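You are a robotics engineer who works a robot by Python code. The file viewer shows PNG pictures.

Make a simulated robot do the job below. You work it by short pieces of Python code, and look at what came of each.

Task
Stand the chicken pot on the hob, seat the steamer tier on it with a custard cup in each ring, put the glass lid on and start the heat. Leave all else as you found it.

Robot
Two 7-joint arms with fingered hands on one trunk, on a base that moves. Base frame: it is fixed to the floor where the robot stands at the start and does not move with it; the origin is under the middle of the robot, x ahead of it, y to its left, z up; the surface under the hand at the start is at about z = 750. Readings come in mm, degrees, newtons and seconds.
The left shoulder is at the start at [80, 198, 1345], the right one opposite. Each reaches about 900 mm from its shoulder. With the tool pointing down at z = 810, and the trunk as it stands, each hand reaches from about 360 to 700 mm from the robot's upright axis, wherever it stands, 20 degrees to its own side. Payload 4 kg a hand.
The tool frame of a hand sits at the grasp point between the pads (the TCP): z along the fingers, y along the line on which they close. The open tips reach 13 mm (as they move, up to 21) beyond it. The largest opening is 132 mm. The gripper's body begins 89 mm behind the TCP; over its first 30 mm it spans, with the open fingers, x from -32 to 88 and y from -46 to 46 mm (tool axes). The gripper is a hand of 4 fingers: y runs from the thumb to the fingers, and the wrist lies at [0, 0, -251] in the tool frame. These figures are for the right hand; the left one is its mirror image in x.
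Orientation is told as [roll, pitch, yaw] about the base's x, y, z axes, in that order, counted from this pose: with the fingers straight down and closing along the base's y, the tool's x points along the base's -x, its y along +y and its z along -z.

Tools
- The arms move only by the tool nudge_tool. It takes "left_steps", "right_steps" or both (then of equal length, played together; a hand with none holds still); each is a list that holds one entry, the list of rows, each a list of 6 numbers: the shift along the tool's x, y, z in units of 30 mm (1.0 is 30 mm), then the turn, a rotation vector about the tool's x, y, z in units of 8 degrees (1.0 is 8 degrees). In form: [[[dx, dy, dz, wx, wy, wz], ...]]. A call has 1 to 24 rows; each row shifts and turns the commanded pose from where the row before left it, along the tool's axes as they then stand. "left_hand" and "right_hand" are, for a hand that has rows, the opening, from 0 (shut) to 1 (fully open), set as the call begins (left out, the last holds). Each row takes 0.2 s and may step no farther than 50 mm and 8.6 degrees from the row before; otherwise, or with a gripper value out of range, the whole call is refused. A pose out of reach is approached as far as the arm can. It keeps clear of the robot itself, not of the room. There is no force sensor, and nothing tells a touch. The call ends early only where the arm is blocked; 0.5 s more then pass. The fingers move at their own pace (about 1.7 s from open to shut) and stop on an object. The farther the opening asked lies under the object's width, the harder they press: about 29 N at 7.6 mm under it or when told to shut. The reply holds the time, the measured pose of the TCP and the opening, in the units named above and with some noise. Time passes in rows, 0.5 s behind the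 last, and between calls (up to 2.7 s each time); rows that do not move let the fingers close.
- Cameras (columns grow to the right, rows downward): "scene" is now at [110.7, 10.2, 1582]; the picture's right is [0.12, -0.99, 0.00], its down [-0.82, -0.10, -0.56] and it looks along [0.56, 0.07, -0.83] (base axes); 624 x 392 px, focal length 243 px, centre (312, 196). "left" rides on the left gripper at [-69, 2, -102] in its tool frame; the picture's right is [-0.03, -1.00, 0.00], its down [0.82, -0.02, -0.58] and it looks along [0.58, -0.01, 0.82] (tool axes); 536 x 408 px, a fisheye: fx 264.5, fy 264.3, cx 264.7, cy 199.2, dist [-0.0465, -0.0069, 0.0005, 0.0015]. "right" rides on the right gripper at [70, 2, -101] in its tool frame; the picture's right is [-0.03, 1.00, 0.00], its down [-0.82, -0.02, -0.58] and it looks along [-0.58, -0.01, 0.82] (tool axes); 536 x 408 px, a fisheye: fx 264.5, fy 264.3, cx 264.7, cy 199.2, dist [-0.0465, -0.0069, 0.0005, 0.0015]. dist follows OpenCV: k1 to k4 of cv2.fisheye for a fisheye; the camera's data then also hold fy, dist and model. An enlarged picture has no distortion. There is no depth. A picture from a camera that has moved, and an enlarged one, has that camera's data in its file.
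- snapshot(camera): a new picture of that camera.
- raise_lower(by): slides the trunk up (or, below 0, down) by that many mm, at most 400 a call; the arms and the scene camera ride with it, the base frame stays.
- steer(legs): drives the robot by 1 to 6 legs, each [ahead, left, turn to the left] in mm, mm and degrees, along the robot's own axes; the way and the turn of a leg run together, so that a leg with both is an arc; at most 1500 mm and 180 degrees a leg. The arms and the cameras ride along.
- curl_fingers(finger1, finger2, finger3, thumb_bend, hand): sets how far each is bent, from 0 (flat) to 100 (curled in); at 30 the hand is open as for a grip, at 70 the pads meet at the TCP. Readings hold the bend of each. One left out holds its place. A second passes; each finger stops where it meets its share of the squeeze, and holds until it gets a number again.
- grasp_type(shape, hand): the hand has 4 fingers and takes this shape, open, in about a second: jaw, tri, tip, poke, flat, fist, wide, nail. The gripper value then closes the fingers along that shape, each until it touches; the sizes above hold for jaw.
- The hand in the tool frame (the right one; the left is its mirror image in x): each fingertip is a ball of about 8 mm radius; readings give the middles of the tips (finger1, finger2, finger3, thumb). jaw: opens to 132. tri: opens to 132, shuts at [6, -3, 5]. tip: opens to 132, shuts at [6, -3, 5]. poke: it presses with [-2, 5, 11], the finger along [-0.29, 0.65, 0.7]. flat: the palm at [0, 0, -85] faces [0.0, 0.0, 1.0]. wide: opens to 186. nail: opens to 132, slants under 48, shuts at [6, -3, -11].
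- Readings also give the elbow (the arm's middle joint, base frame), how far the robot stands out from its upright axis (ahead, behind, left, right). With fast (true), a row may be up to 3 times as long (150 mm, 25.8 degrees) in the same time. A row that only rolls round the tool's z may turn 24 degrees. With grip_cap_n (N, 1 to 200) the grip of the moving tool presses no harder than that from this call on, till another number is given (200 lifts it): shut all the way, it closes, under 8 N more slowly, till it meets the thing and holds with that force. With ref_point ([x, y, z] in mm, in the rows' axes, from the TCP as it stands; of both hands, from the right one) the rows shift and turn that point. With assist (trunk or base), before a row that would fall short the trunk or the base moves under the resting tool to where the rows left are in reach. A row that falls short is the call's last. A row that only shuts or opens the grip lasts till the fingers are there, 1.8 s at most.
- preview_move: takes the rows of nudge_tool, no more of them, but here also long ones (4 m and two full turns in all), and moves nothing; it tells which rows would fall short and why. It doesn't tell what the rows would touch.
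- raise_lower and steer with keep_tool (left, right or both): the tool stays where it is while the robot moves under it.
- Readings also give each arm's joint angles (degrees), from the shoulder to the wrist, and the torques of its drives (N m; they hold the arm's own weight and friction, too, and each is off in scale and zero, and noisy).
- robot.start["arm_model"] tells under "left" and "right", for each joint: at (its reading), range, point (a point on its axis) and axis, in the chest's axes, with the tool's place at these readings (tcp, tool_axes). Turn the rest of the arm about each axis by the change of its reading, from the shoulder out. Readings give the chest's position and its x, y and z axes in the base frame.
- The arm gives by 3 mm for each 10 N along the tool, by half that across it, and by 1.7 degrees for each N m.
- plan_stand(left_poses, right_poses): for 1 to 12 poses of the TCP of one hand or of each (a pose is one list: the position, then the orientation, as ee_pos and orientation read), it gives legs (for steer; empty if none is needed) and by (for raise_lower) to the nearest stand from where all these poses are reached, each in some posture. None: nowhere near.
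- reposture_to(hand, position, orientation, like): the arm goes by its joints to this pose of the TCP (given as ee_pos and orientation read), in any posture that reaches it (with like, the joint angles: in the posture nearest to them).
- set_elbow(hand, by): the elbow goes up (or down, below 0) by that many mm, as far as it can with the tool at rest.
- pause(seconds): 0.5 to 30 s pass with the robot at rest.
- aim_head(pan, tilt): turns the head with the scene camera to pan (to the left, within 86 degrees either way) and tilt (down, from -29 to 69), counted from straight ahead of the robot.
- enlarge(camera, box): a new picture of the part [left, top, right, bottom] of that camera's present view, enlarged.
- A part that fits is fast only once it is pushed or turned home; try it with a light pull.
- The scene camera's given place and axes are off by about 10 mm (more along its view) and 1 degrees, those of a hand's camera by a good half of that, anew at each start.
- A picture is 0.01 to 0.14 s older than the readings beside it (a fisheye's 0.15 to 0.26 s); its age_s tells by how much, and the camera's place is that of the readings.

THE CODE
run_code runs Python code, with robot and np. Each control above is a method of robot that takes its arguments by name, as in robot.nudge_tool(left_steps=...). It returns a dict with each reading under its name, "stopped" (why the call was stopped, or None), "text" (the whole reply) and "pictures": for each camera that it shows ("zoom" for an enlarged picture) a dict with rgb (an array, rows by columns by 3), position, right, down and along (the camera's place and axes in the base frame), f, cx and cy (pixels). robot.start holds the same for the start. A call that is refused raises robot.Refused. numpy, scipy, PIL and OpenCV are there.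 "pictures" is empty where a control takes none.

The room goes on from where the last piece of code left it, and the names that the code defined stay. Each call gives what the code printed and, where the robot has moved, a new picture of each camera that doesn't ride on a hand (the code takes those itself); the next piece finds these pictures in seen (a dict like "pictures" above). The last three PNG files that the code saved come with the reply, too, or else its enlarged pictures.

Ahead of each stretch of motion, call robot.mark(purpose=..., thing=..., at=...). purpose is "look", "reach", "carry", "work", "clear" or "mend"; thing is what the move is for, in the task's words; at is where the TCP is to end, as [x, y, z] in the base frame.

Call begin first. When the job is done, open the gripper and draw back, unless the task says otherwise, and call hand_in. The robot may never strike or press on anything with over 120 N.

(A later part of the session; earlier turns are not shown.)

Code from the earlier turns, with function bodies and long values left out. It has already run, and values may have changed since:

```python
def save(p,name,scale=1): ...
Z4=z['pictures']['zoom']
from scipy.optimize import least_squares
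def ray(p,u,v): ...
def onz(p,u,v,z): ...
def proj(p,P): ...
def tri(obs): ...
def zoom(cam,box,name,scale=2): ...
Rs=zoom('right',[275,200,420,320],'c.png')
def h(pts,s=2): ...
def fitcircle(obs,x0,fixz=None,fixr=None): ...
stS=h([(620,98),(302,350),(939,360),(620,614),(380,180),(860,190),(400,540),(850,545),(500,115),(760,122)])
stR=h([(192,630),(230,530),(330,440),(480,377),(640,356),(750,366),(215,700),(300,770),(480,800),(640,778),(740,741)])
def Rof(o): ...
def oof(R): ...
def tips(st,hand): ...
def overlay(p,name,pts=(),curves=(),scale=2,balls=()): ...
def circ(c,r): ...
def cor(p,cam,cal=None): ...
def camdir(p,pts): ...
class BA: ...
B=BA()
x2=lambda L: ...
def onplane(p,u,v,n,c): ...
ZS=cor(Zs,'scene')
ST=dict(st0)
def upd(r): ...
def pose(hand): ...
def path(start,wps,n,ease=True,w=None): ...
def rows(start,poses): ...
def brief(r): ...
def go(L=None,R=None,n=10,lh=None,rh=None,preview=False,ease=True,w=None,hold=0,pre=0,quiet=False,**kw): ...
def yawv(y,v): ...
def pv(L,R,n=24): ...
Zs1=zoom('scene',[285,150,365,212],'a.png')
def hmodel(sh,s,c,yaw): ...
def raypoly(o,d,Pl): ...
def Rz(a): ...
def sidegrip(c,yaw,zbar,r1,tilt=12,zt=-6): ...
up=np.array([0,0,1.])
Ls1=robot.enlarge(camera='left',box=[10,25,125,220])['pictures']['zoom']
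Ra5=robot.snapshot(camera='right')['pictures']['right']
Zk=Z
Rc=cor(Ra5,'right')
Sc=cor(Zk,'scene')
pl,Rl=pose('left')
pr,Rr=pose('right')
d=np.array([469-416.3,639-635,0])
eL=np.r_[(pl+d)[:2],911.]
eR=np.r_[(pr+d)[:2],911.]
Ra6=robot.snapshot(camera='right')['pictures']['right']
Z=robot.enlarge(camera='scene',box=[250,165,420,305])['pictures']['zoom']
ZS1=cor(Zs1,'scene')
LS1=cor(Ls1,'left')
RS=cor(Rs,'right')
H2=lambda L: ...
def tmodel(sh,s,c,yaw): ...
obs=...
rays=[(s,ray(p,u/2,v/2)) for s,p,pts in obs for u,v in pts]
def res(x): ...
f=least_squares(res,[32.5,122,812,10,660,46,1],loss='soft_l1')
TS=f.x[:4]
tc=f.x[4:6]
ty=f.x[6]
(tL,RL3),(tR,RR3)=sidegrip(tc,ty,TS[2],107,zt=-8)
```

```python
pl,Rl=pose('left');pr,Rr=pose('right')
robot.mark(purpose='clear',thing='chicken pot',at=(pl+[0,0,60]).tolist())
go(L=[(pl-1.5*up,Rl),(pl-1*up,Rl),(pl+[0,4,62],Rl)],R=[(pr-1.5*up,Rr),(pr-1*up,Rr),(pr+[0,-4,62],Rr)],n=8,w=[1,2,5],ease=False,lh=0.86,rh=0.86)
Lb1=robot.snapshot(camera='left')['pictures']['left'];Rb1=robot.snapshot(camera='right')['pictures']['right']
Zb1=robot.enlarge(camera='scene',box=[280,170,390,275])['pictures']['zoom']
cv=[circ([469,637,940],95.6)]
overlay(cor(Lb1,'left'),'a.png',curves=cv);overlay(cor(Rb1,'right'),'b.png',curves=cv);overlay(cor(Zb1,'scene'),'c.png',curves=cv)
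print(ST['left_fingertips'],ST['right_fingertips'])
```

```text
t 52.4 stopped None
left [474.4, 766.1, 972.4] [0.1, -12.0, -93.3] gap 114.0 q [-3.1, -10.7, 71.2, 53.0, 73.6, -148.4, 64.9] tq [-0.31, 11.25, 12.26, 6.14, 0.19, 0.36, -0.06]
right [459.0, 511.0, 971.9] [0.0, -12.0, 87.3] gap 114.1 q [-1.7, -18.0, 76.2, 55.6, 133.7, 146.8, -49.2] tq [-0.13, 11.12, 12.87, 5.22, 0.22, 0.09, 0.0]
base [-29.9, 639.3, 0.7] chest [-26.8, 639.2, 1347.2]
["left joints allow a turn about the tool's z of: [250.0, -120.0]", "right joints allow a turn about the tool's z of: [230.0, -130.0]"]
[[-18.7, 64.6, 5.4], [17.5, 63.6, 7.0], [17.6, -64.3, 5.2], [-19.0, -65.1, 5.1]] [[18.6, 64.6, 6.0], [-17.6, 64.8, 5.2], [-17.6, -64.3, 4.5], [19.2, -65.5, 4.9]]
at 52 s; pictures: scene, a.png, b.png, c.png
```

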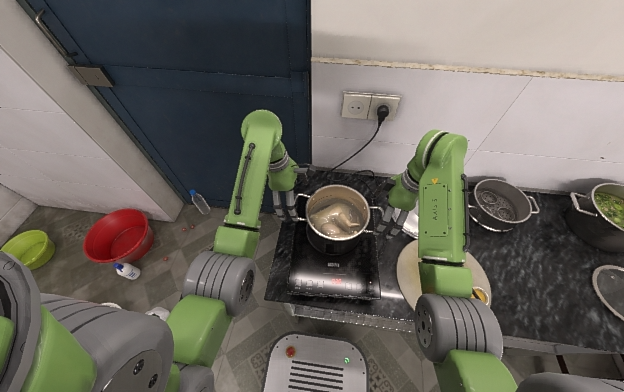

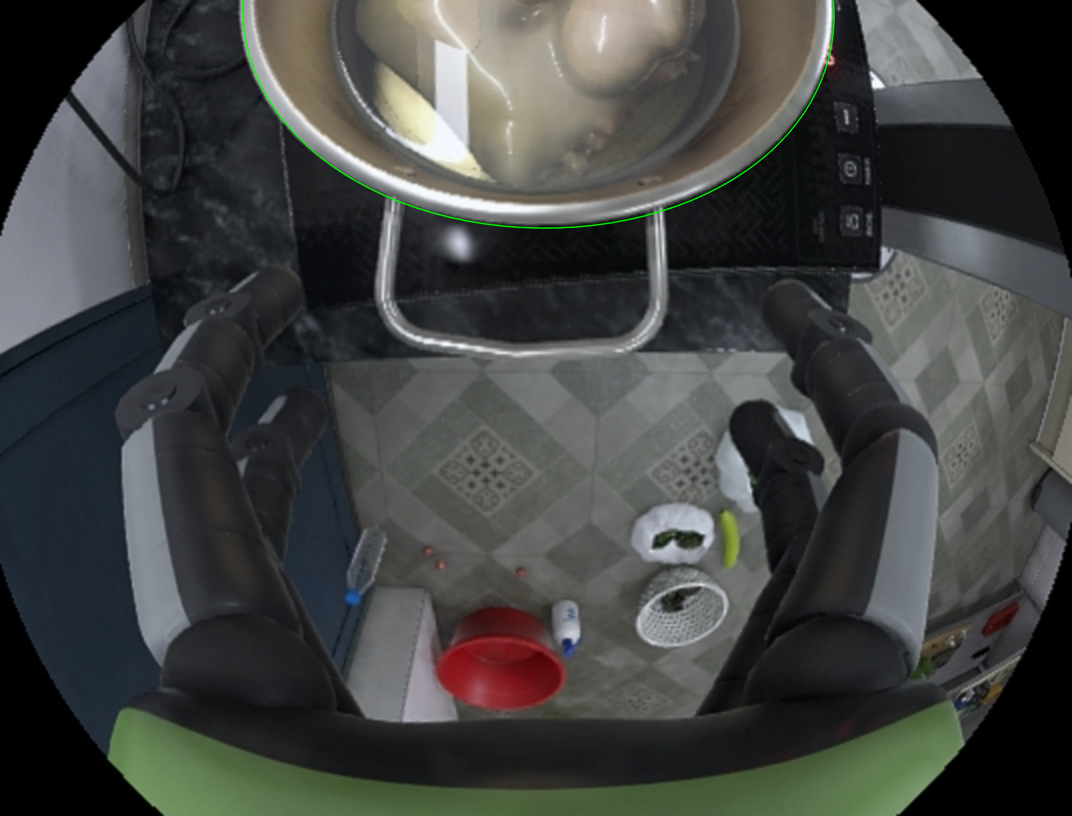

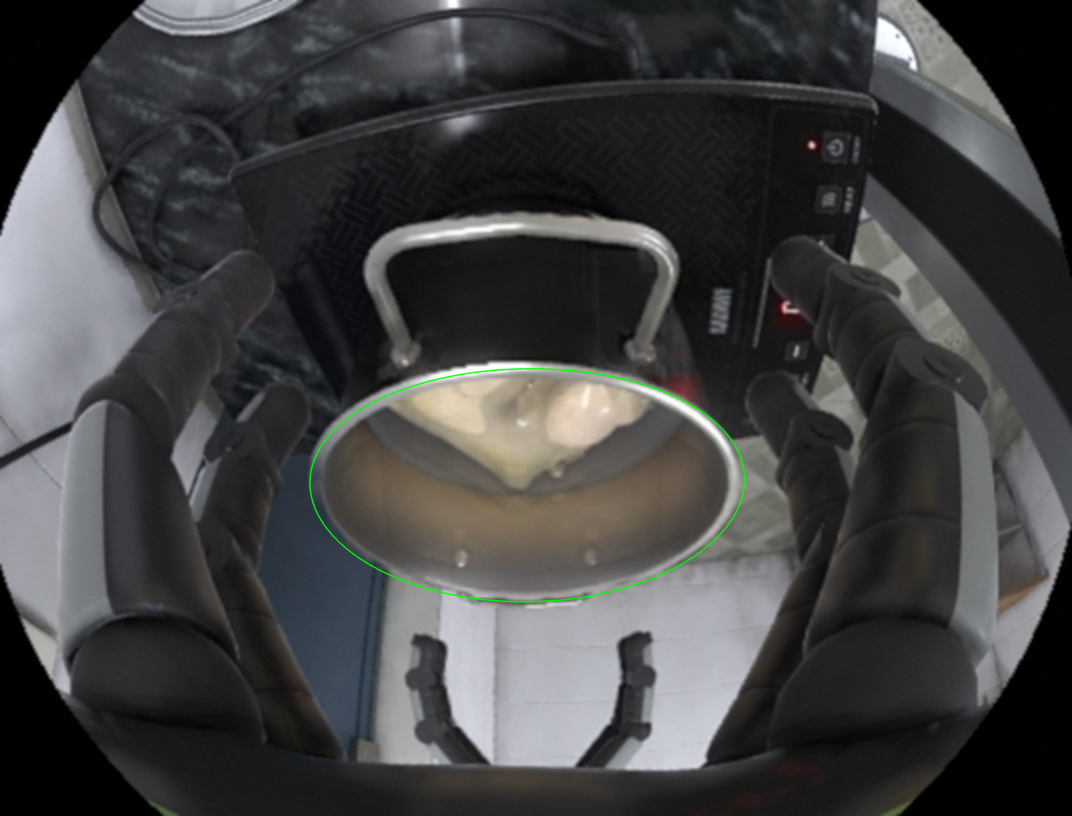

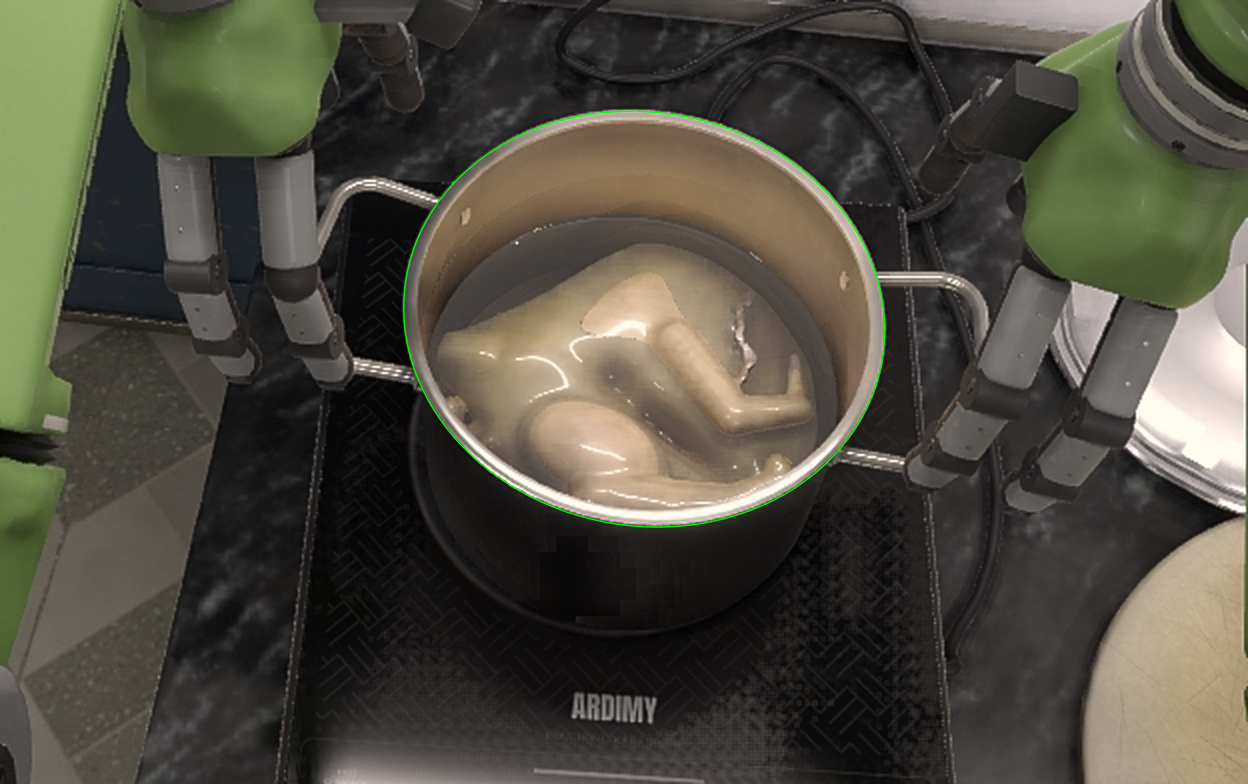

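```python
tc=np.array([661.2,46.6]);ty=1.0
(tL,RL3),(tR,RR3)=sidegrip(tc,ty,813,107,zt=-8)
robot.mark(purpose='reach',thing='steamer tier',at=tL.tolist())
r=upd(robot.steer(legs=[[18,-593,-0.7]]));brief(r)
r=upd(robot.raise_lower(by=-90));brief(r)
WL=[(tL+50*up,RL3)];WR=[(tR+50*up,RR3)]
t=pv(WL+[(tL,RL3)],WR+[(tR,RR3)]);print(t)
if 'every row' in t:
    go(L=WL,R=WR,n=8,lh=0.70,rh=0.70)
    Lc2=robot.snapshot(camera='left')['pictures']['left'];Rc2=robot.snapshot(camera='right')['pictures']['right']
    Zc2=robot.enlarge(camera='scene',box=[270,130,400,215])['pictures']['zoom']
    TS=np.array([32.7,122,813,10])
    cv=[circ([*tc,827.1],94.5),tmodel(TS,1,tc,ty),tmodel(TS,-1,tc,ty)]
    overlay(cor(Lc2,'left'),'a.png',curves=cv);overlay(cor(Rc2,'right'),'b.png',curves=cv);overlay(cor(Zc2,'scene'),'c.png',curves=cv)
```

```text
t 56.2 stopped None
left [495.7, 168.0, 971.8] [0.0, -12.1, -94.2] gap 114.0 q [-3.2, -10.7, 71.2, 53.1, 73.5, -148.4, 64.9] tq [-0.21, 11.4, 12.46, 5.99, 0.37, 0.32, -0.09]
right [478.2, -87.2, 971.9] [0.1, -11.9, 86.4] gap 114.1 q [-1.6, -18.0, 76.2, 55.5, 133.8, 146.8, -49.2] tq [0.27, 9.91, 13.41, 5.56, 0.12, 0.12, -0.06]
base [-11.4, 50.0, -0.4] chest [-8.1, 49.1, 1345.9]
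t 57.8 stopped None
left [495.1, 166.0, 881.0] [0.0, -12.0, -94.2] gap 114.0 q [-3.2, -10.5, 70.1, 53.8, 73.4, -148.2, 64.8] tq [0.27, 12.03, 12.14, 6.06, 0.19, 0.37, -0.13]
right [477.2, -88.5, 882.4] [0.1, -11.9, 86.4] gap 114.1 q [-1.6, -17.7, 75.3, 56.3, 133.6, 147.0, -49.3] tq [0.34, 11.02, 13.08, 6.01, 0.28, 0.03, -0.01]
base [-11.3, 49.9, -0.4] chest [-8.0, 48.3, 1259.9]
every row is in reach
t 60.4 stopped None
left [660.5, 169.8, 850.9] [0.1, -11.8, -89.2] gap 90.4 q [-2.0, 40.3, 28.7, 28.7, 52.3, -119.3, 45.0] tq [0.14, 20.19, 13.08, 6.44, 0.34, 0.15, -0.05]
right [664.3, -78.5, 850.2] [-0.2, -12.4, 91.1] gap 91.0 q [-2.1, 43.3, 28.3, 23.5, 153.8, 115.8, -36.7] tq [0.19, 20.73, 14.08, 5.9, 0.26, 0.11, -0.07]
base [-11.3, 49.9, -0.4] chest [-5.7, 48.5, 1249.1]
["left joints allow a turn about the tool's z of: [220.0, -130.0]", "right joints allow a turn about the tool's z of: [210.0, -140.0]"]
at 60 s; pictures: scene, a.png, b.png, c.png
```

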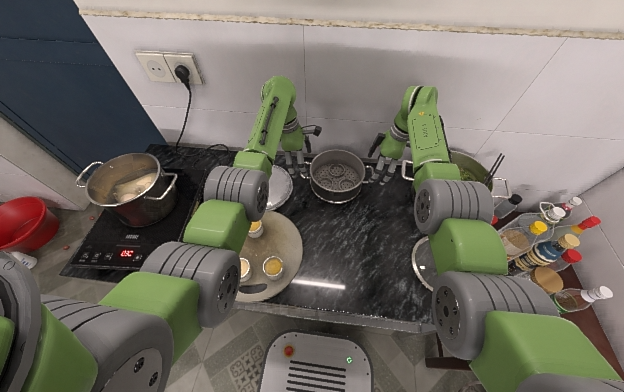

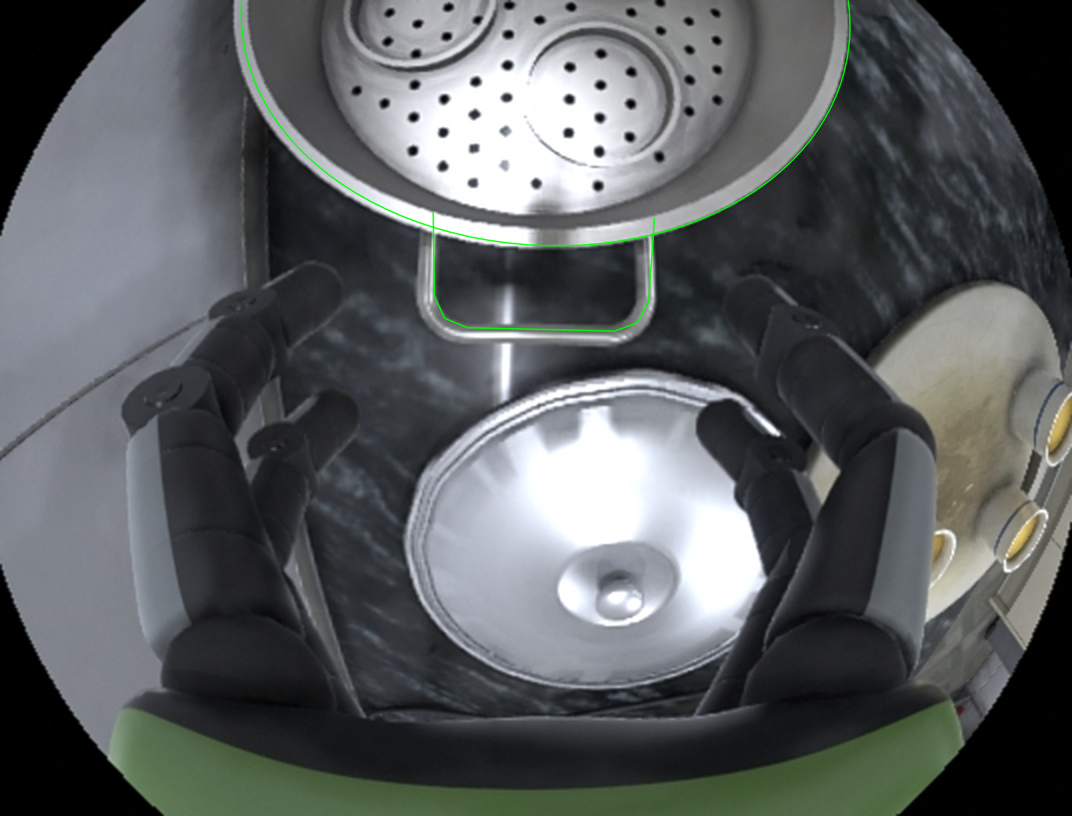

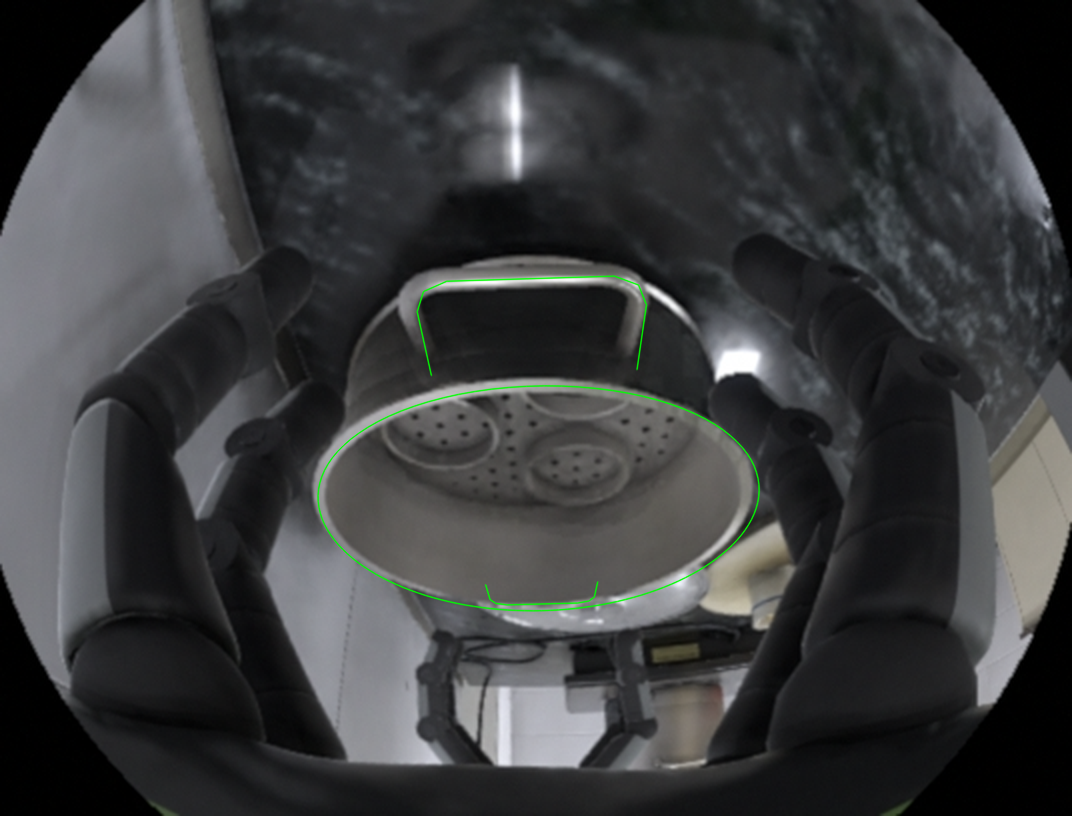

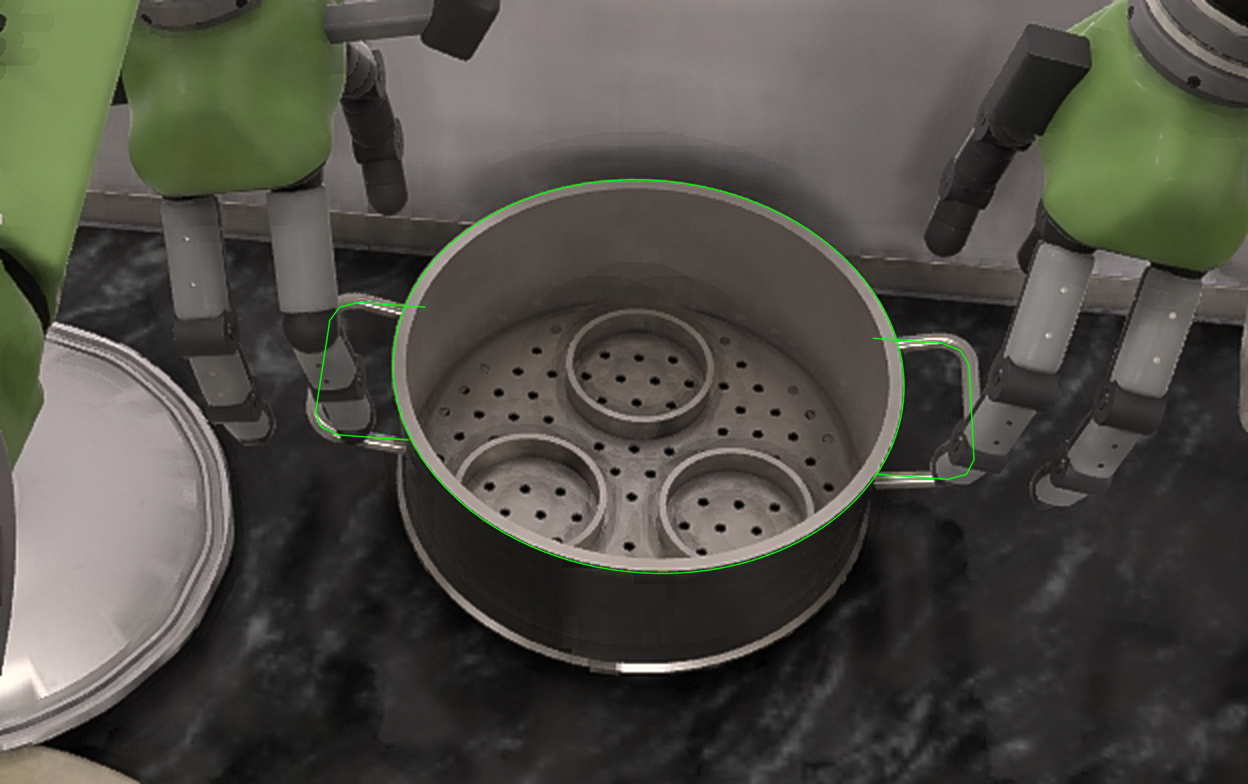

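```python
Lr1=robot.enlarge(camera='left',box=[160,0,380,125])['pictures']['zoom'];save(Lr1,'c.png',2)
tc=np.array([662.5,46.4])
(tL,RL3),(tR,RR3)=sidegrip(tc,ty,813,107.5,zt=-8)
go(L=[(tL,RL3)],R=[(tR,RR3)],n=4)
r=upd(robot.curl_fingers(finger1=80,thumb_bend=80,hand='left'))
r=upd(robot.curl_fingers(finger2=80,finger3=80,hand='right'));brief(r)
print(ST['left_fingertips'],ST['right_fingertips'],ST['left_bend'],ST['right_bend'])
Lc3=robot.snapshot(camera='left')['pictures']['left'];Rc3=robot.snapshot(camera='right')['pictures']['right']
save(Lc3,'a.png',2);save(Rc3,'b.png',2)
```

```text
t 62.4 stopped None
left [659.7, 169.8, 803.0] [0.1, -12.3, -88.7] gap 90.1 q [-1.8, 42.1, 20.7, 27.7, 47.2, -108.8, 38.3] tq [-0.38, 20.23, 12.33, 6.06, 0.31, 0.17, -0.06]
right [665.2, -77.0, 802.1] [0.1, -11.7, 90.8] gap 91.0 q [-2.4, 47.9, 17.7, 21.0, 159.0, 104.4, -32.4] tq [0.24, 22.15, 13.41, 5.66, 0.29, -0.01, 0.0]
base [-11.3, 49.9, -0.4] chest [-5.9, 47.7, 1252.9]
["left joints allow a turn about the tool's z of: [210.0, -140.0]", "right joints allow a turn about the tool's z of: [200.0, -140.0]"]
t 65.0 stopped None
left [659.7, 170.5, 803.2] [-0.1, -12.4, -88.7] gap 16.0 q [-1.7, 42.3, 20.5, 27.6, 47.2, -108.7, 38.3] tq [-1.49, 21.14, 12.95, 6.03, 1.01, 0.42, -0.15]
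right [664.0, -76.7, 801.6] [0.3, -11.8, 91.2] gap 93.7 q [-2.4, 47.9, 17.8, 21.0, 158.9, 104.6, -32.8] tq [-1.7, 22.19, 14.17, 6.49, 0.98, 0.46, 0.08]
base [-11.3, 49.9, -0.4] chest [-5.5, 47.6, 1252.9]
[[-17.6, 13.6, 0.0], [17.7, 54.8, 5.5], [17.3, -53.7, 4.8], [-18.2, 21.1, -28.1]] [[17.9, 54.3, 5.0], [-18.0, 44.3, 6.1], [-17.7, -41.1, 7.1], [18.9, -55.5, 6.3]] [69.0, 42.0, 42.0, 92.0] [42.0, 48.0, 50.0, 43.0]
at 65 s; pictures: scene, c.png, a.png, b.png
```

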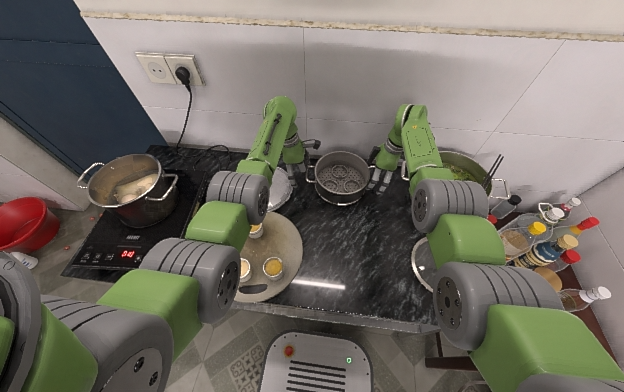

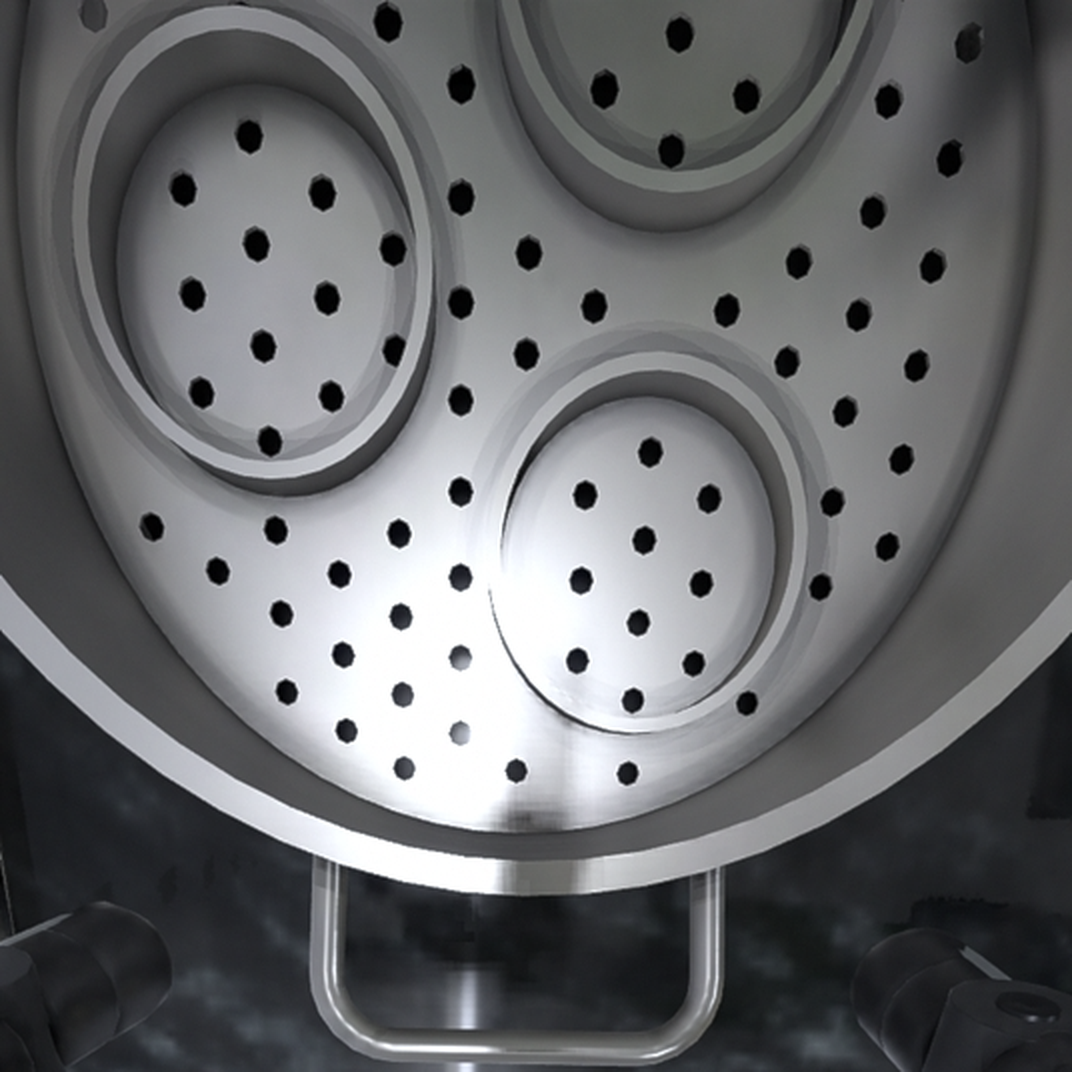

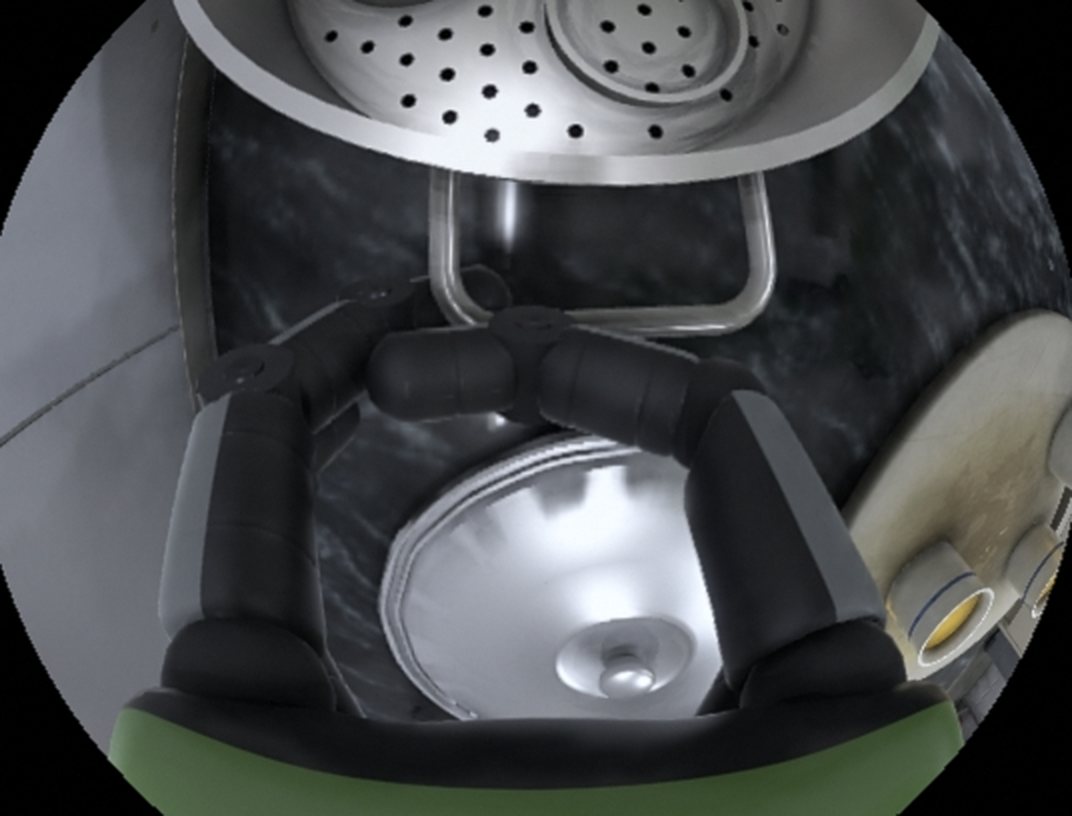

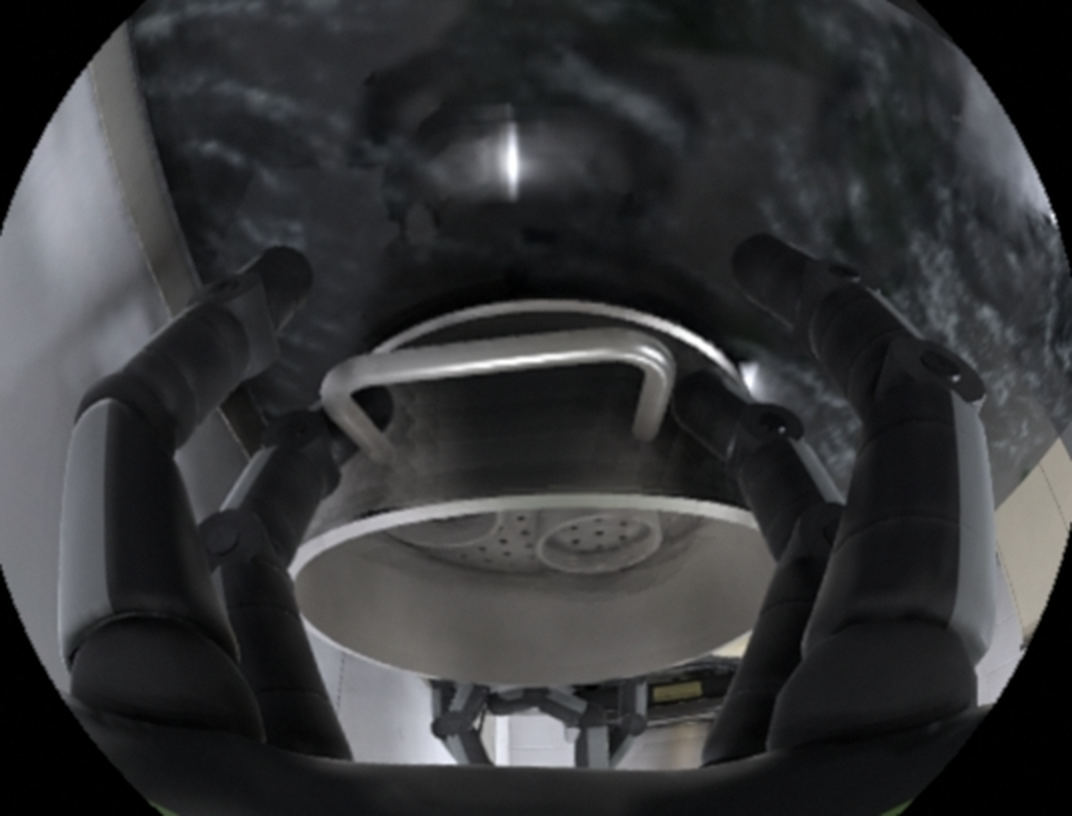

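```python
robot.mark(purpose='mend',thing='steamer tier',at=tL.tolist())
r=upd(robot.nudge_tool(left_steps=[[[0]*6]],right_steps=[[[0]*6]],left_hand=0.74,right_hand=0.74));brief(r)
print(ST['left_fingertips'],ST['right_fingertips'])
Lc4=robot.snapshot(camera='left')['pictures']['left'];Rc4=robot.snapshot(camera='right')['pictures']['right']
Zc4=zoom('scene',[290,140,395,215],'c.png')
save(Lc4,'a.png',2);save(Rc4,'b.png',2)
```

```text
t 68.5 stopped None
left [659.6, 168.8, 803.6] [-0.1, -12.2, -88.8] gap 100.1 q [-1.8, 42.4, 20.4, 27.5, 47.1, -108.6, 38.2] tq [0.09, 20.23, 12.58, 5.79, 0.28, 0.21, -0.08]
right [664.8, -77.6, 803.4] [0.2, -11.7, 91.0] gap 99.9 q [-2.4, 47.8, 17.9, 21.1, 158.9, 104.6, -32.4] tq [0.19, 21.52, 13.51, 5.71, 0.18, 0.12, -0.01]
base [-11.3, 49.9, -0.4] chest [-5.8, 47.7, 1252.9]
["left joints allow a turn about the tool's z of: [210.0, -140.0]", "right joints allow a turn about the tool's z of: [200.0, -140.0]"]
[[-17.8, 56.9, 5.2], [18.2, 57.8, 4.9], [17.5, -58.2, 5.1], [-19.6, -56.8, 6.1]] [[17.9, 56.8, 5.0], [-18.0, 56.7, 5.8], [-18.2, -56.8, 5.9], [19.3, -57.3, 6.6]]
at 69 s; pictures: scene, c.png, a.png, b.png
```

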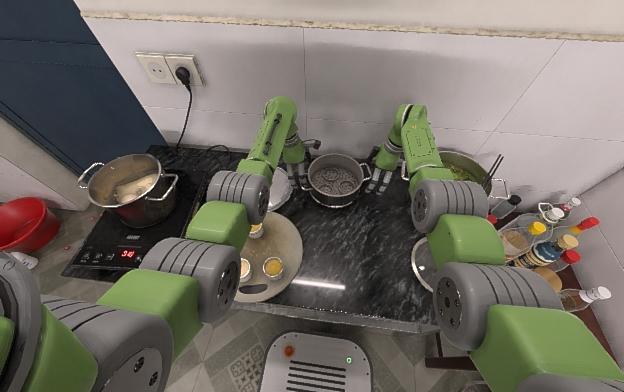

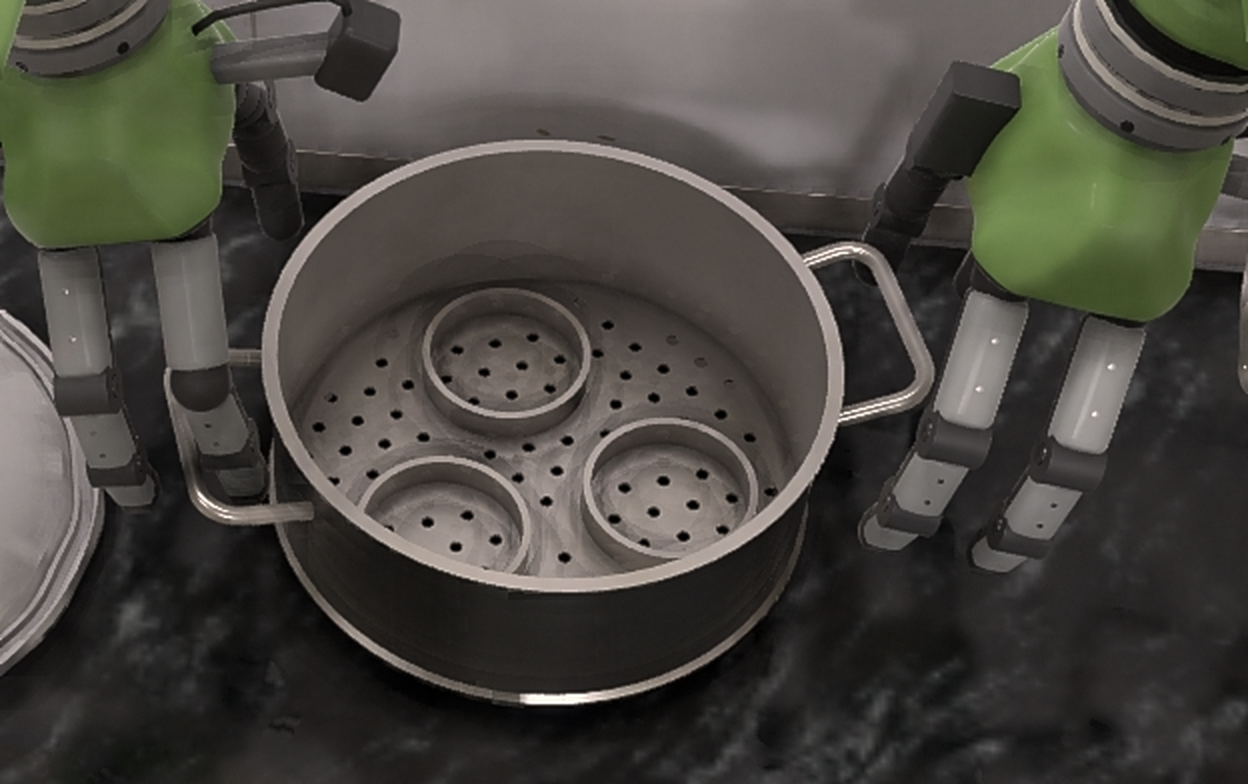

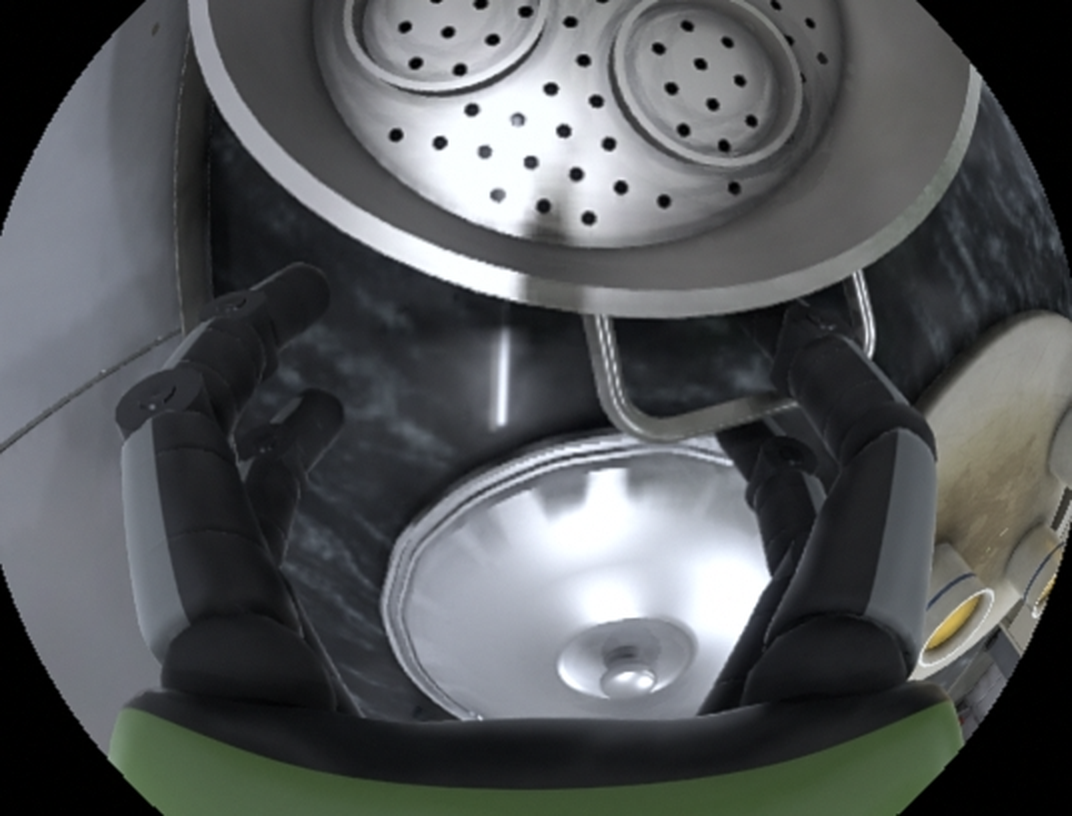

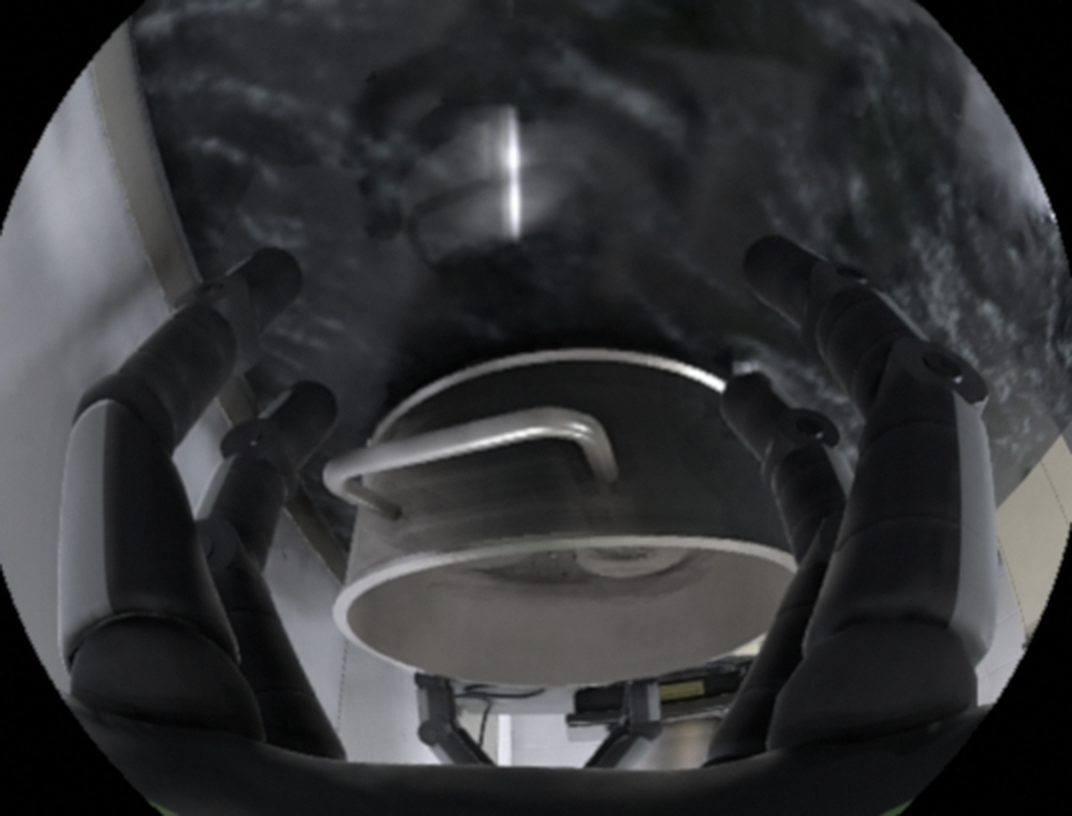

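```python
Sc=cor(Zc4,'scene');Lc=cor(Lc4,'left');Rc=cor(Rc4,'right')
print('rim',fitcircle([(Sc,H2([(540,140),(262,350),(845,380),(570,591),(350,195),(760,213),(350,515),(770,528)])),(Lc,H2([(190,30),(230,138),(340,238),(500,296),(660,319),(800,297),(920,226),(982,95)])),(Rc,H2([(333,612),(380,567),(500,541),(620,535),(750,545),(400,668)]))],[655,50,827,94.5]))
obs=[(1,Sc,[(255,357),(178,420),(188,470),(245,515),(295,512)]),(-1,Sc,[(815,258),(840,251),(895,295),(918,350),(890,405),(850,413)]),
(1,Lc,[(600,330),(607,380),(700,423),(770,410),(862,290),(868,330)]),(-1,Rc,[(605,470),(595,445),(520,426),(440,445),(370,462),(360,495),(385,510)])]
rays=[(s,ray(p,u/2,v/2)) for s,p,pts in obs for u,v in pts]
def res(x):
    M={s:tmodel([*x[:3],10],s,x[3:5],x[5]) for s in(1,-1)}
    return [raypoly(o,d,M[s]) for s,(o,d) in rays]
f=least_squares(res,[32.5,122,812,652,50,20],loss='soft_l1');print(np.round(f.x,2).tolist(),np.sqrt(np.mean(f.fun**2)))
TS=np.r_[f.x[:3],10];tc=f.x[3:5];ty=f.x[5]
for hd in('left','right'):
    print(hd,[yawv(-ty,t-np.r_[tc,TS[2]]) for t in tips(ST,hd)])
LR=cor(Lr1,'left')
print([ (onz(LR,u/2,v/2,TS[2])-[662.5,46.4,0])[:2] for u,v in [(324,880),(322,975),(340,1020),(385,1045),(640,1050),(690,1025),(707,975),(707,890)]])
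for n,pts in dict(far_in=[(230,30),(88,205),(270,459),(418,270),(140,75),(350,95),(140,385),(375,405)],far_out=[(225,5),(73,205),(270,479),(434,270)],l_in=[(655,370),(792,540),(502,560),(630,716),(550,425),(750,425),(740,668)],l_out=[(655,351),(807,540),(488,560),(630,733)]).items():
    print(n,fitcircle([(LR,H2(pts))],[705,47,774,28] if n[0]=='f' else [640,85,774,28],fixz=774.3))
print('floor in',fitcircle([(LR,H2([(245,84),(118,260),(160,128),(350,130),(135,350)]))],[705,47,760,28],fixz=760),fitcircle([(LR,H2([(645,396),(775,550),(570,425),(730,435),(740,660)]))],[640,85,760,28],fixz=760))
print('wall floor',fitcircle([(LR,H2([(520,832),(300,770),(130,570),(25,250),(750,770),(920,565),(1025,250)]))],[661,47,760,88],fixz=760),'rim in',fitcircle([(LR,H2([(540,859),(300,810),(100,675),(780,815),(1000,665)]))],[661,47,827,88],fixz=827.1))
```

```text
rim (array([646.8,  52.4, 826.3,  95.9]), 1.3004421395057717)
[32.89, 123.54, 813.17, 644.66, 52.23, 18.21] 1.483529065316227
left [array([ 99.6,  71.7, -11. ]), array([110.8, 105.2, -18.3]), array([ -0.3, 138.4, -18.2]), array([ -9.7, 103.1, -11.3])]
right [array([ -80.6, -128.6,  -18.1]), array([-70.1, -94.9, -11.6]), array([  38.4, -128.2,  -12.1]), array([  28.1, -163.3,  -20.3])]
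[array([31.3, 96.3]), array([ 32.4, 112.5]), array([ 29.5, 120.5]), array([ 21.4, 124.8]), array([-25.1, 123.9]), array([-33.7, 118.9]), array([-35.5, 109.8]), array([-33.6,  95.4])]
far_in (array([708.8,  48.8, 774.3,  26.9]), 0.25261163026734373)
far_out (array([708.5,  48.6, 774.3,  29.7]), 0.03902912778421552)
l_in (array([639.3,  87.2, 774.3,  26.6]), 0.3091877610980663)
l_out (array([639. ,  87.2, 774.3,  29.6]), 0.09875965450332594)
floor in (array([709.8,  47.1, 760. ,  26.6]), 0.025434405113872394) (array([638.8,  86.8, 760. ,  27.3]), 0.14251459757825388)
wall floor (array([663. ,  48.8, 760. ,  89. ]), 0.9007797513665933) rim in (array([661.4,  45.8, 827.1,  91.3]), 0.2875221800387506)
at 69 s; pictures: none, as the robot has not moved
```

```python
tc=np.array([646.,52.3]);ty=18.4
(tL,RL3),(tR,RR3)=sidegrip(tc,ty,813,101,zt=-8)
print(tL,tR)
pl,Rl=pose('left');pr,Rr=pose('right')
WL=[(pl-Rl[:,2]*30,Rl),(pl-Rl[:,2]*46,Rl),(tL+46*up,RL3)];WR=[(pr-Rr[:,2]*30,Rr),(pr-Rr[:,2]*46,Rr),(tR+46*up,RR3)]
t=pv(WL+[(tL,RL3)],WR+[(tR,RR3)]);print(t)
for dz in (20,40,60):
    print(dz,pv([(p+dz*up,R) for p,R in WL+[(tL,RL3)]],[(p+dz*up,R) for p,R in WR+[(tR,RR3)]]))
```

```text
[609.1 163.3 801.4] [682.9 -58.7 801.4]
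right hand would fall short: row 21, 23, 24 (row 21: the arm is stretched; short by 7.0 mm and 0.0 degrees; the last pose is in reach with the trunk moved by -100.0 mm; with assist the robot looks for a place from which the rows are in reach)
20 right hand would fall short: row 22, 23 (row 22: the arm is stretched; short by 10.0 mm and 0.0 degrees; the last pose is in reach with the trunk moved by -50.0 mm; with assist the robot looks for a place from which the rows are in reach)
40 right hand would fall short: row 24 (row 24: the arm is stretched; short by 12.0 mm and 0.0 degrees; the last pose is in reach with the trunk moved by -50.0 mm; with assist the robot looks for a place from which the rows are in reach)
60 every row is in reach
at 69 s; pictures: scene
```

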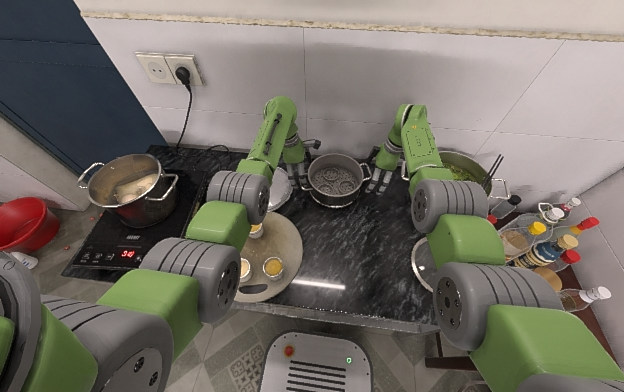

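```python
WL=[(pl-Rl[:,2]*25,Rl),(pl-Rl[:,2]*50,Rl),(tL+120*up,RL3)];WR=[(pr-Rr[:,2]*25,Rr),(pr-Rr[:,2]*50,Rr),(tR+120*up,RR3)]
t=pv(WL,WR);print(t)
robot.mark(purpose='mend',thing='steamer tier',at=tL.tolist())
if 'every row' in t:
    go(L=WL,R=WR,n=10,w=[30,25,70],lh=0.72,rh=0.72)
    r=upd(robot.raise_lower(by=-75));brief(r)
    Lc5=robot.snapshot(camera='left')['pictures']['left'];Rc5=robot.snapshot(camera='right')['pictures']['right']
    Zc5=robot.enlarge(camera='scene',box=[280,115,400,200])['pictures']['zoom']
    cv=[circ([*tc,827.1],94.7),tmodel(TS,1,tc,ty),tmodel(TS,-1,tc,ty)]
    overlay(cor(Lc5,'left'),'a.png',curves=cv);overlay(cor(Rc5,'right'),'b.png',curves=cv);overlay(cor(Zc5,'scene'),'c.png',curves=cv)
```

```text
every row is in reach
t 71.1 stopped None
left [608.5, 164.9, 920.1] [0.3, -12.3, -71.6] gap 95.1 q [-3.1, 16.2, 63.0, 31.6, 61.0, -133.4, 74.7] tq [0.28, 17.2, 12.45, 5.71, 0.39, 0.21, -0.07]
right [683.7, -56.6, 920.9] [0.1, -11.9, 108.2] gap 94.5 q [-4.4, 63.4, 16.7, 14.2, 150.7, 120.0, -53.9] tq [0.13, 22.81, 13.88, 6.04, 0.19, 0.21, -0.01]
base [-11.3, 49.9, -0.4] chest [-5.7, 47.2, 1251.2]
["left joints allow a turn about the tool's z of: [270.0, -110.0]", "right joints allow a turn about the tool's z of: [230.0, -120.0]"]
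t 72.6 stopped None
left [608.4, 162.9, 846.4] [0.4, -12.3, -71.6] gap 95.1 q [-3.0, 16.2, 62.9, 31.6, 61.0, -133.4, 74.6] tq [-0.03, 16.46, 12.49, 6.07, 0.18, 0.34, -0.11]
right [683.1, -57.4, 847.9] [0.0, -11.9, 108.2] gap 94.5 q [-4.4, 63.0, 16.5, 15.4, 150.4, 120.6, -54.2] tq [0.18, 22.78, 13.43, 6.01, 0.3, 0.08, -0.04]
base [-11.3, 49.9, -0.4] chest [-5.8, 47.2, 1176.8]
at 73 s; pictures: scene, a.png, b.png, c.png
```

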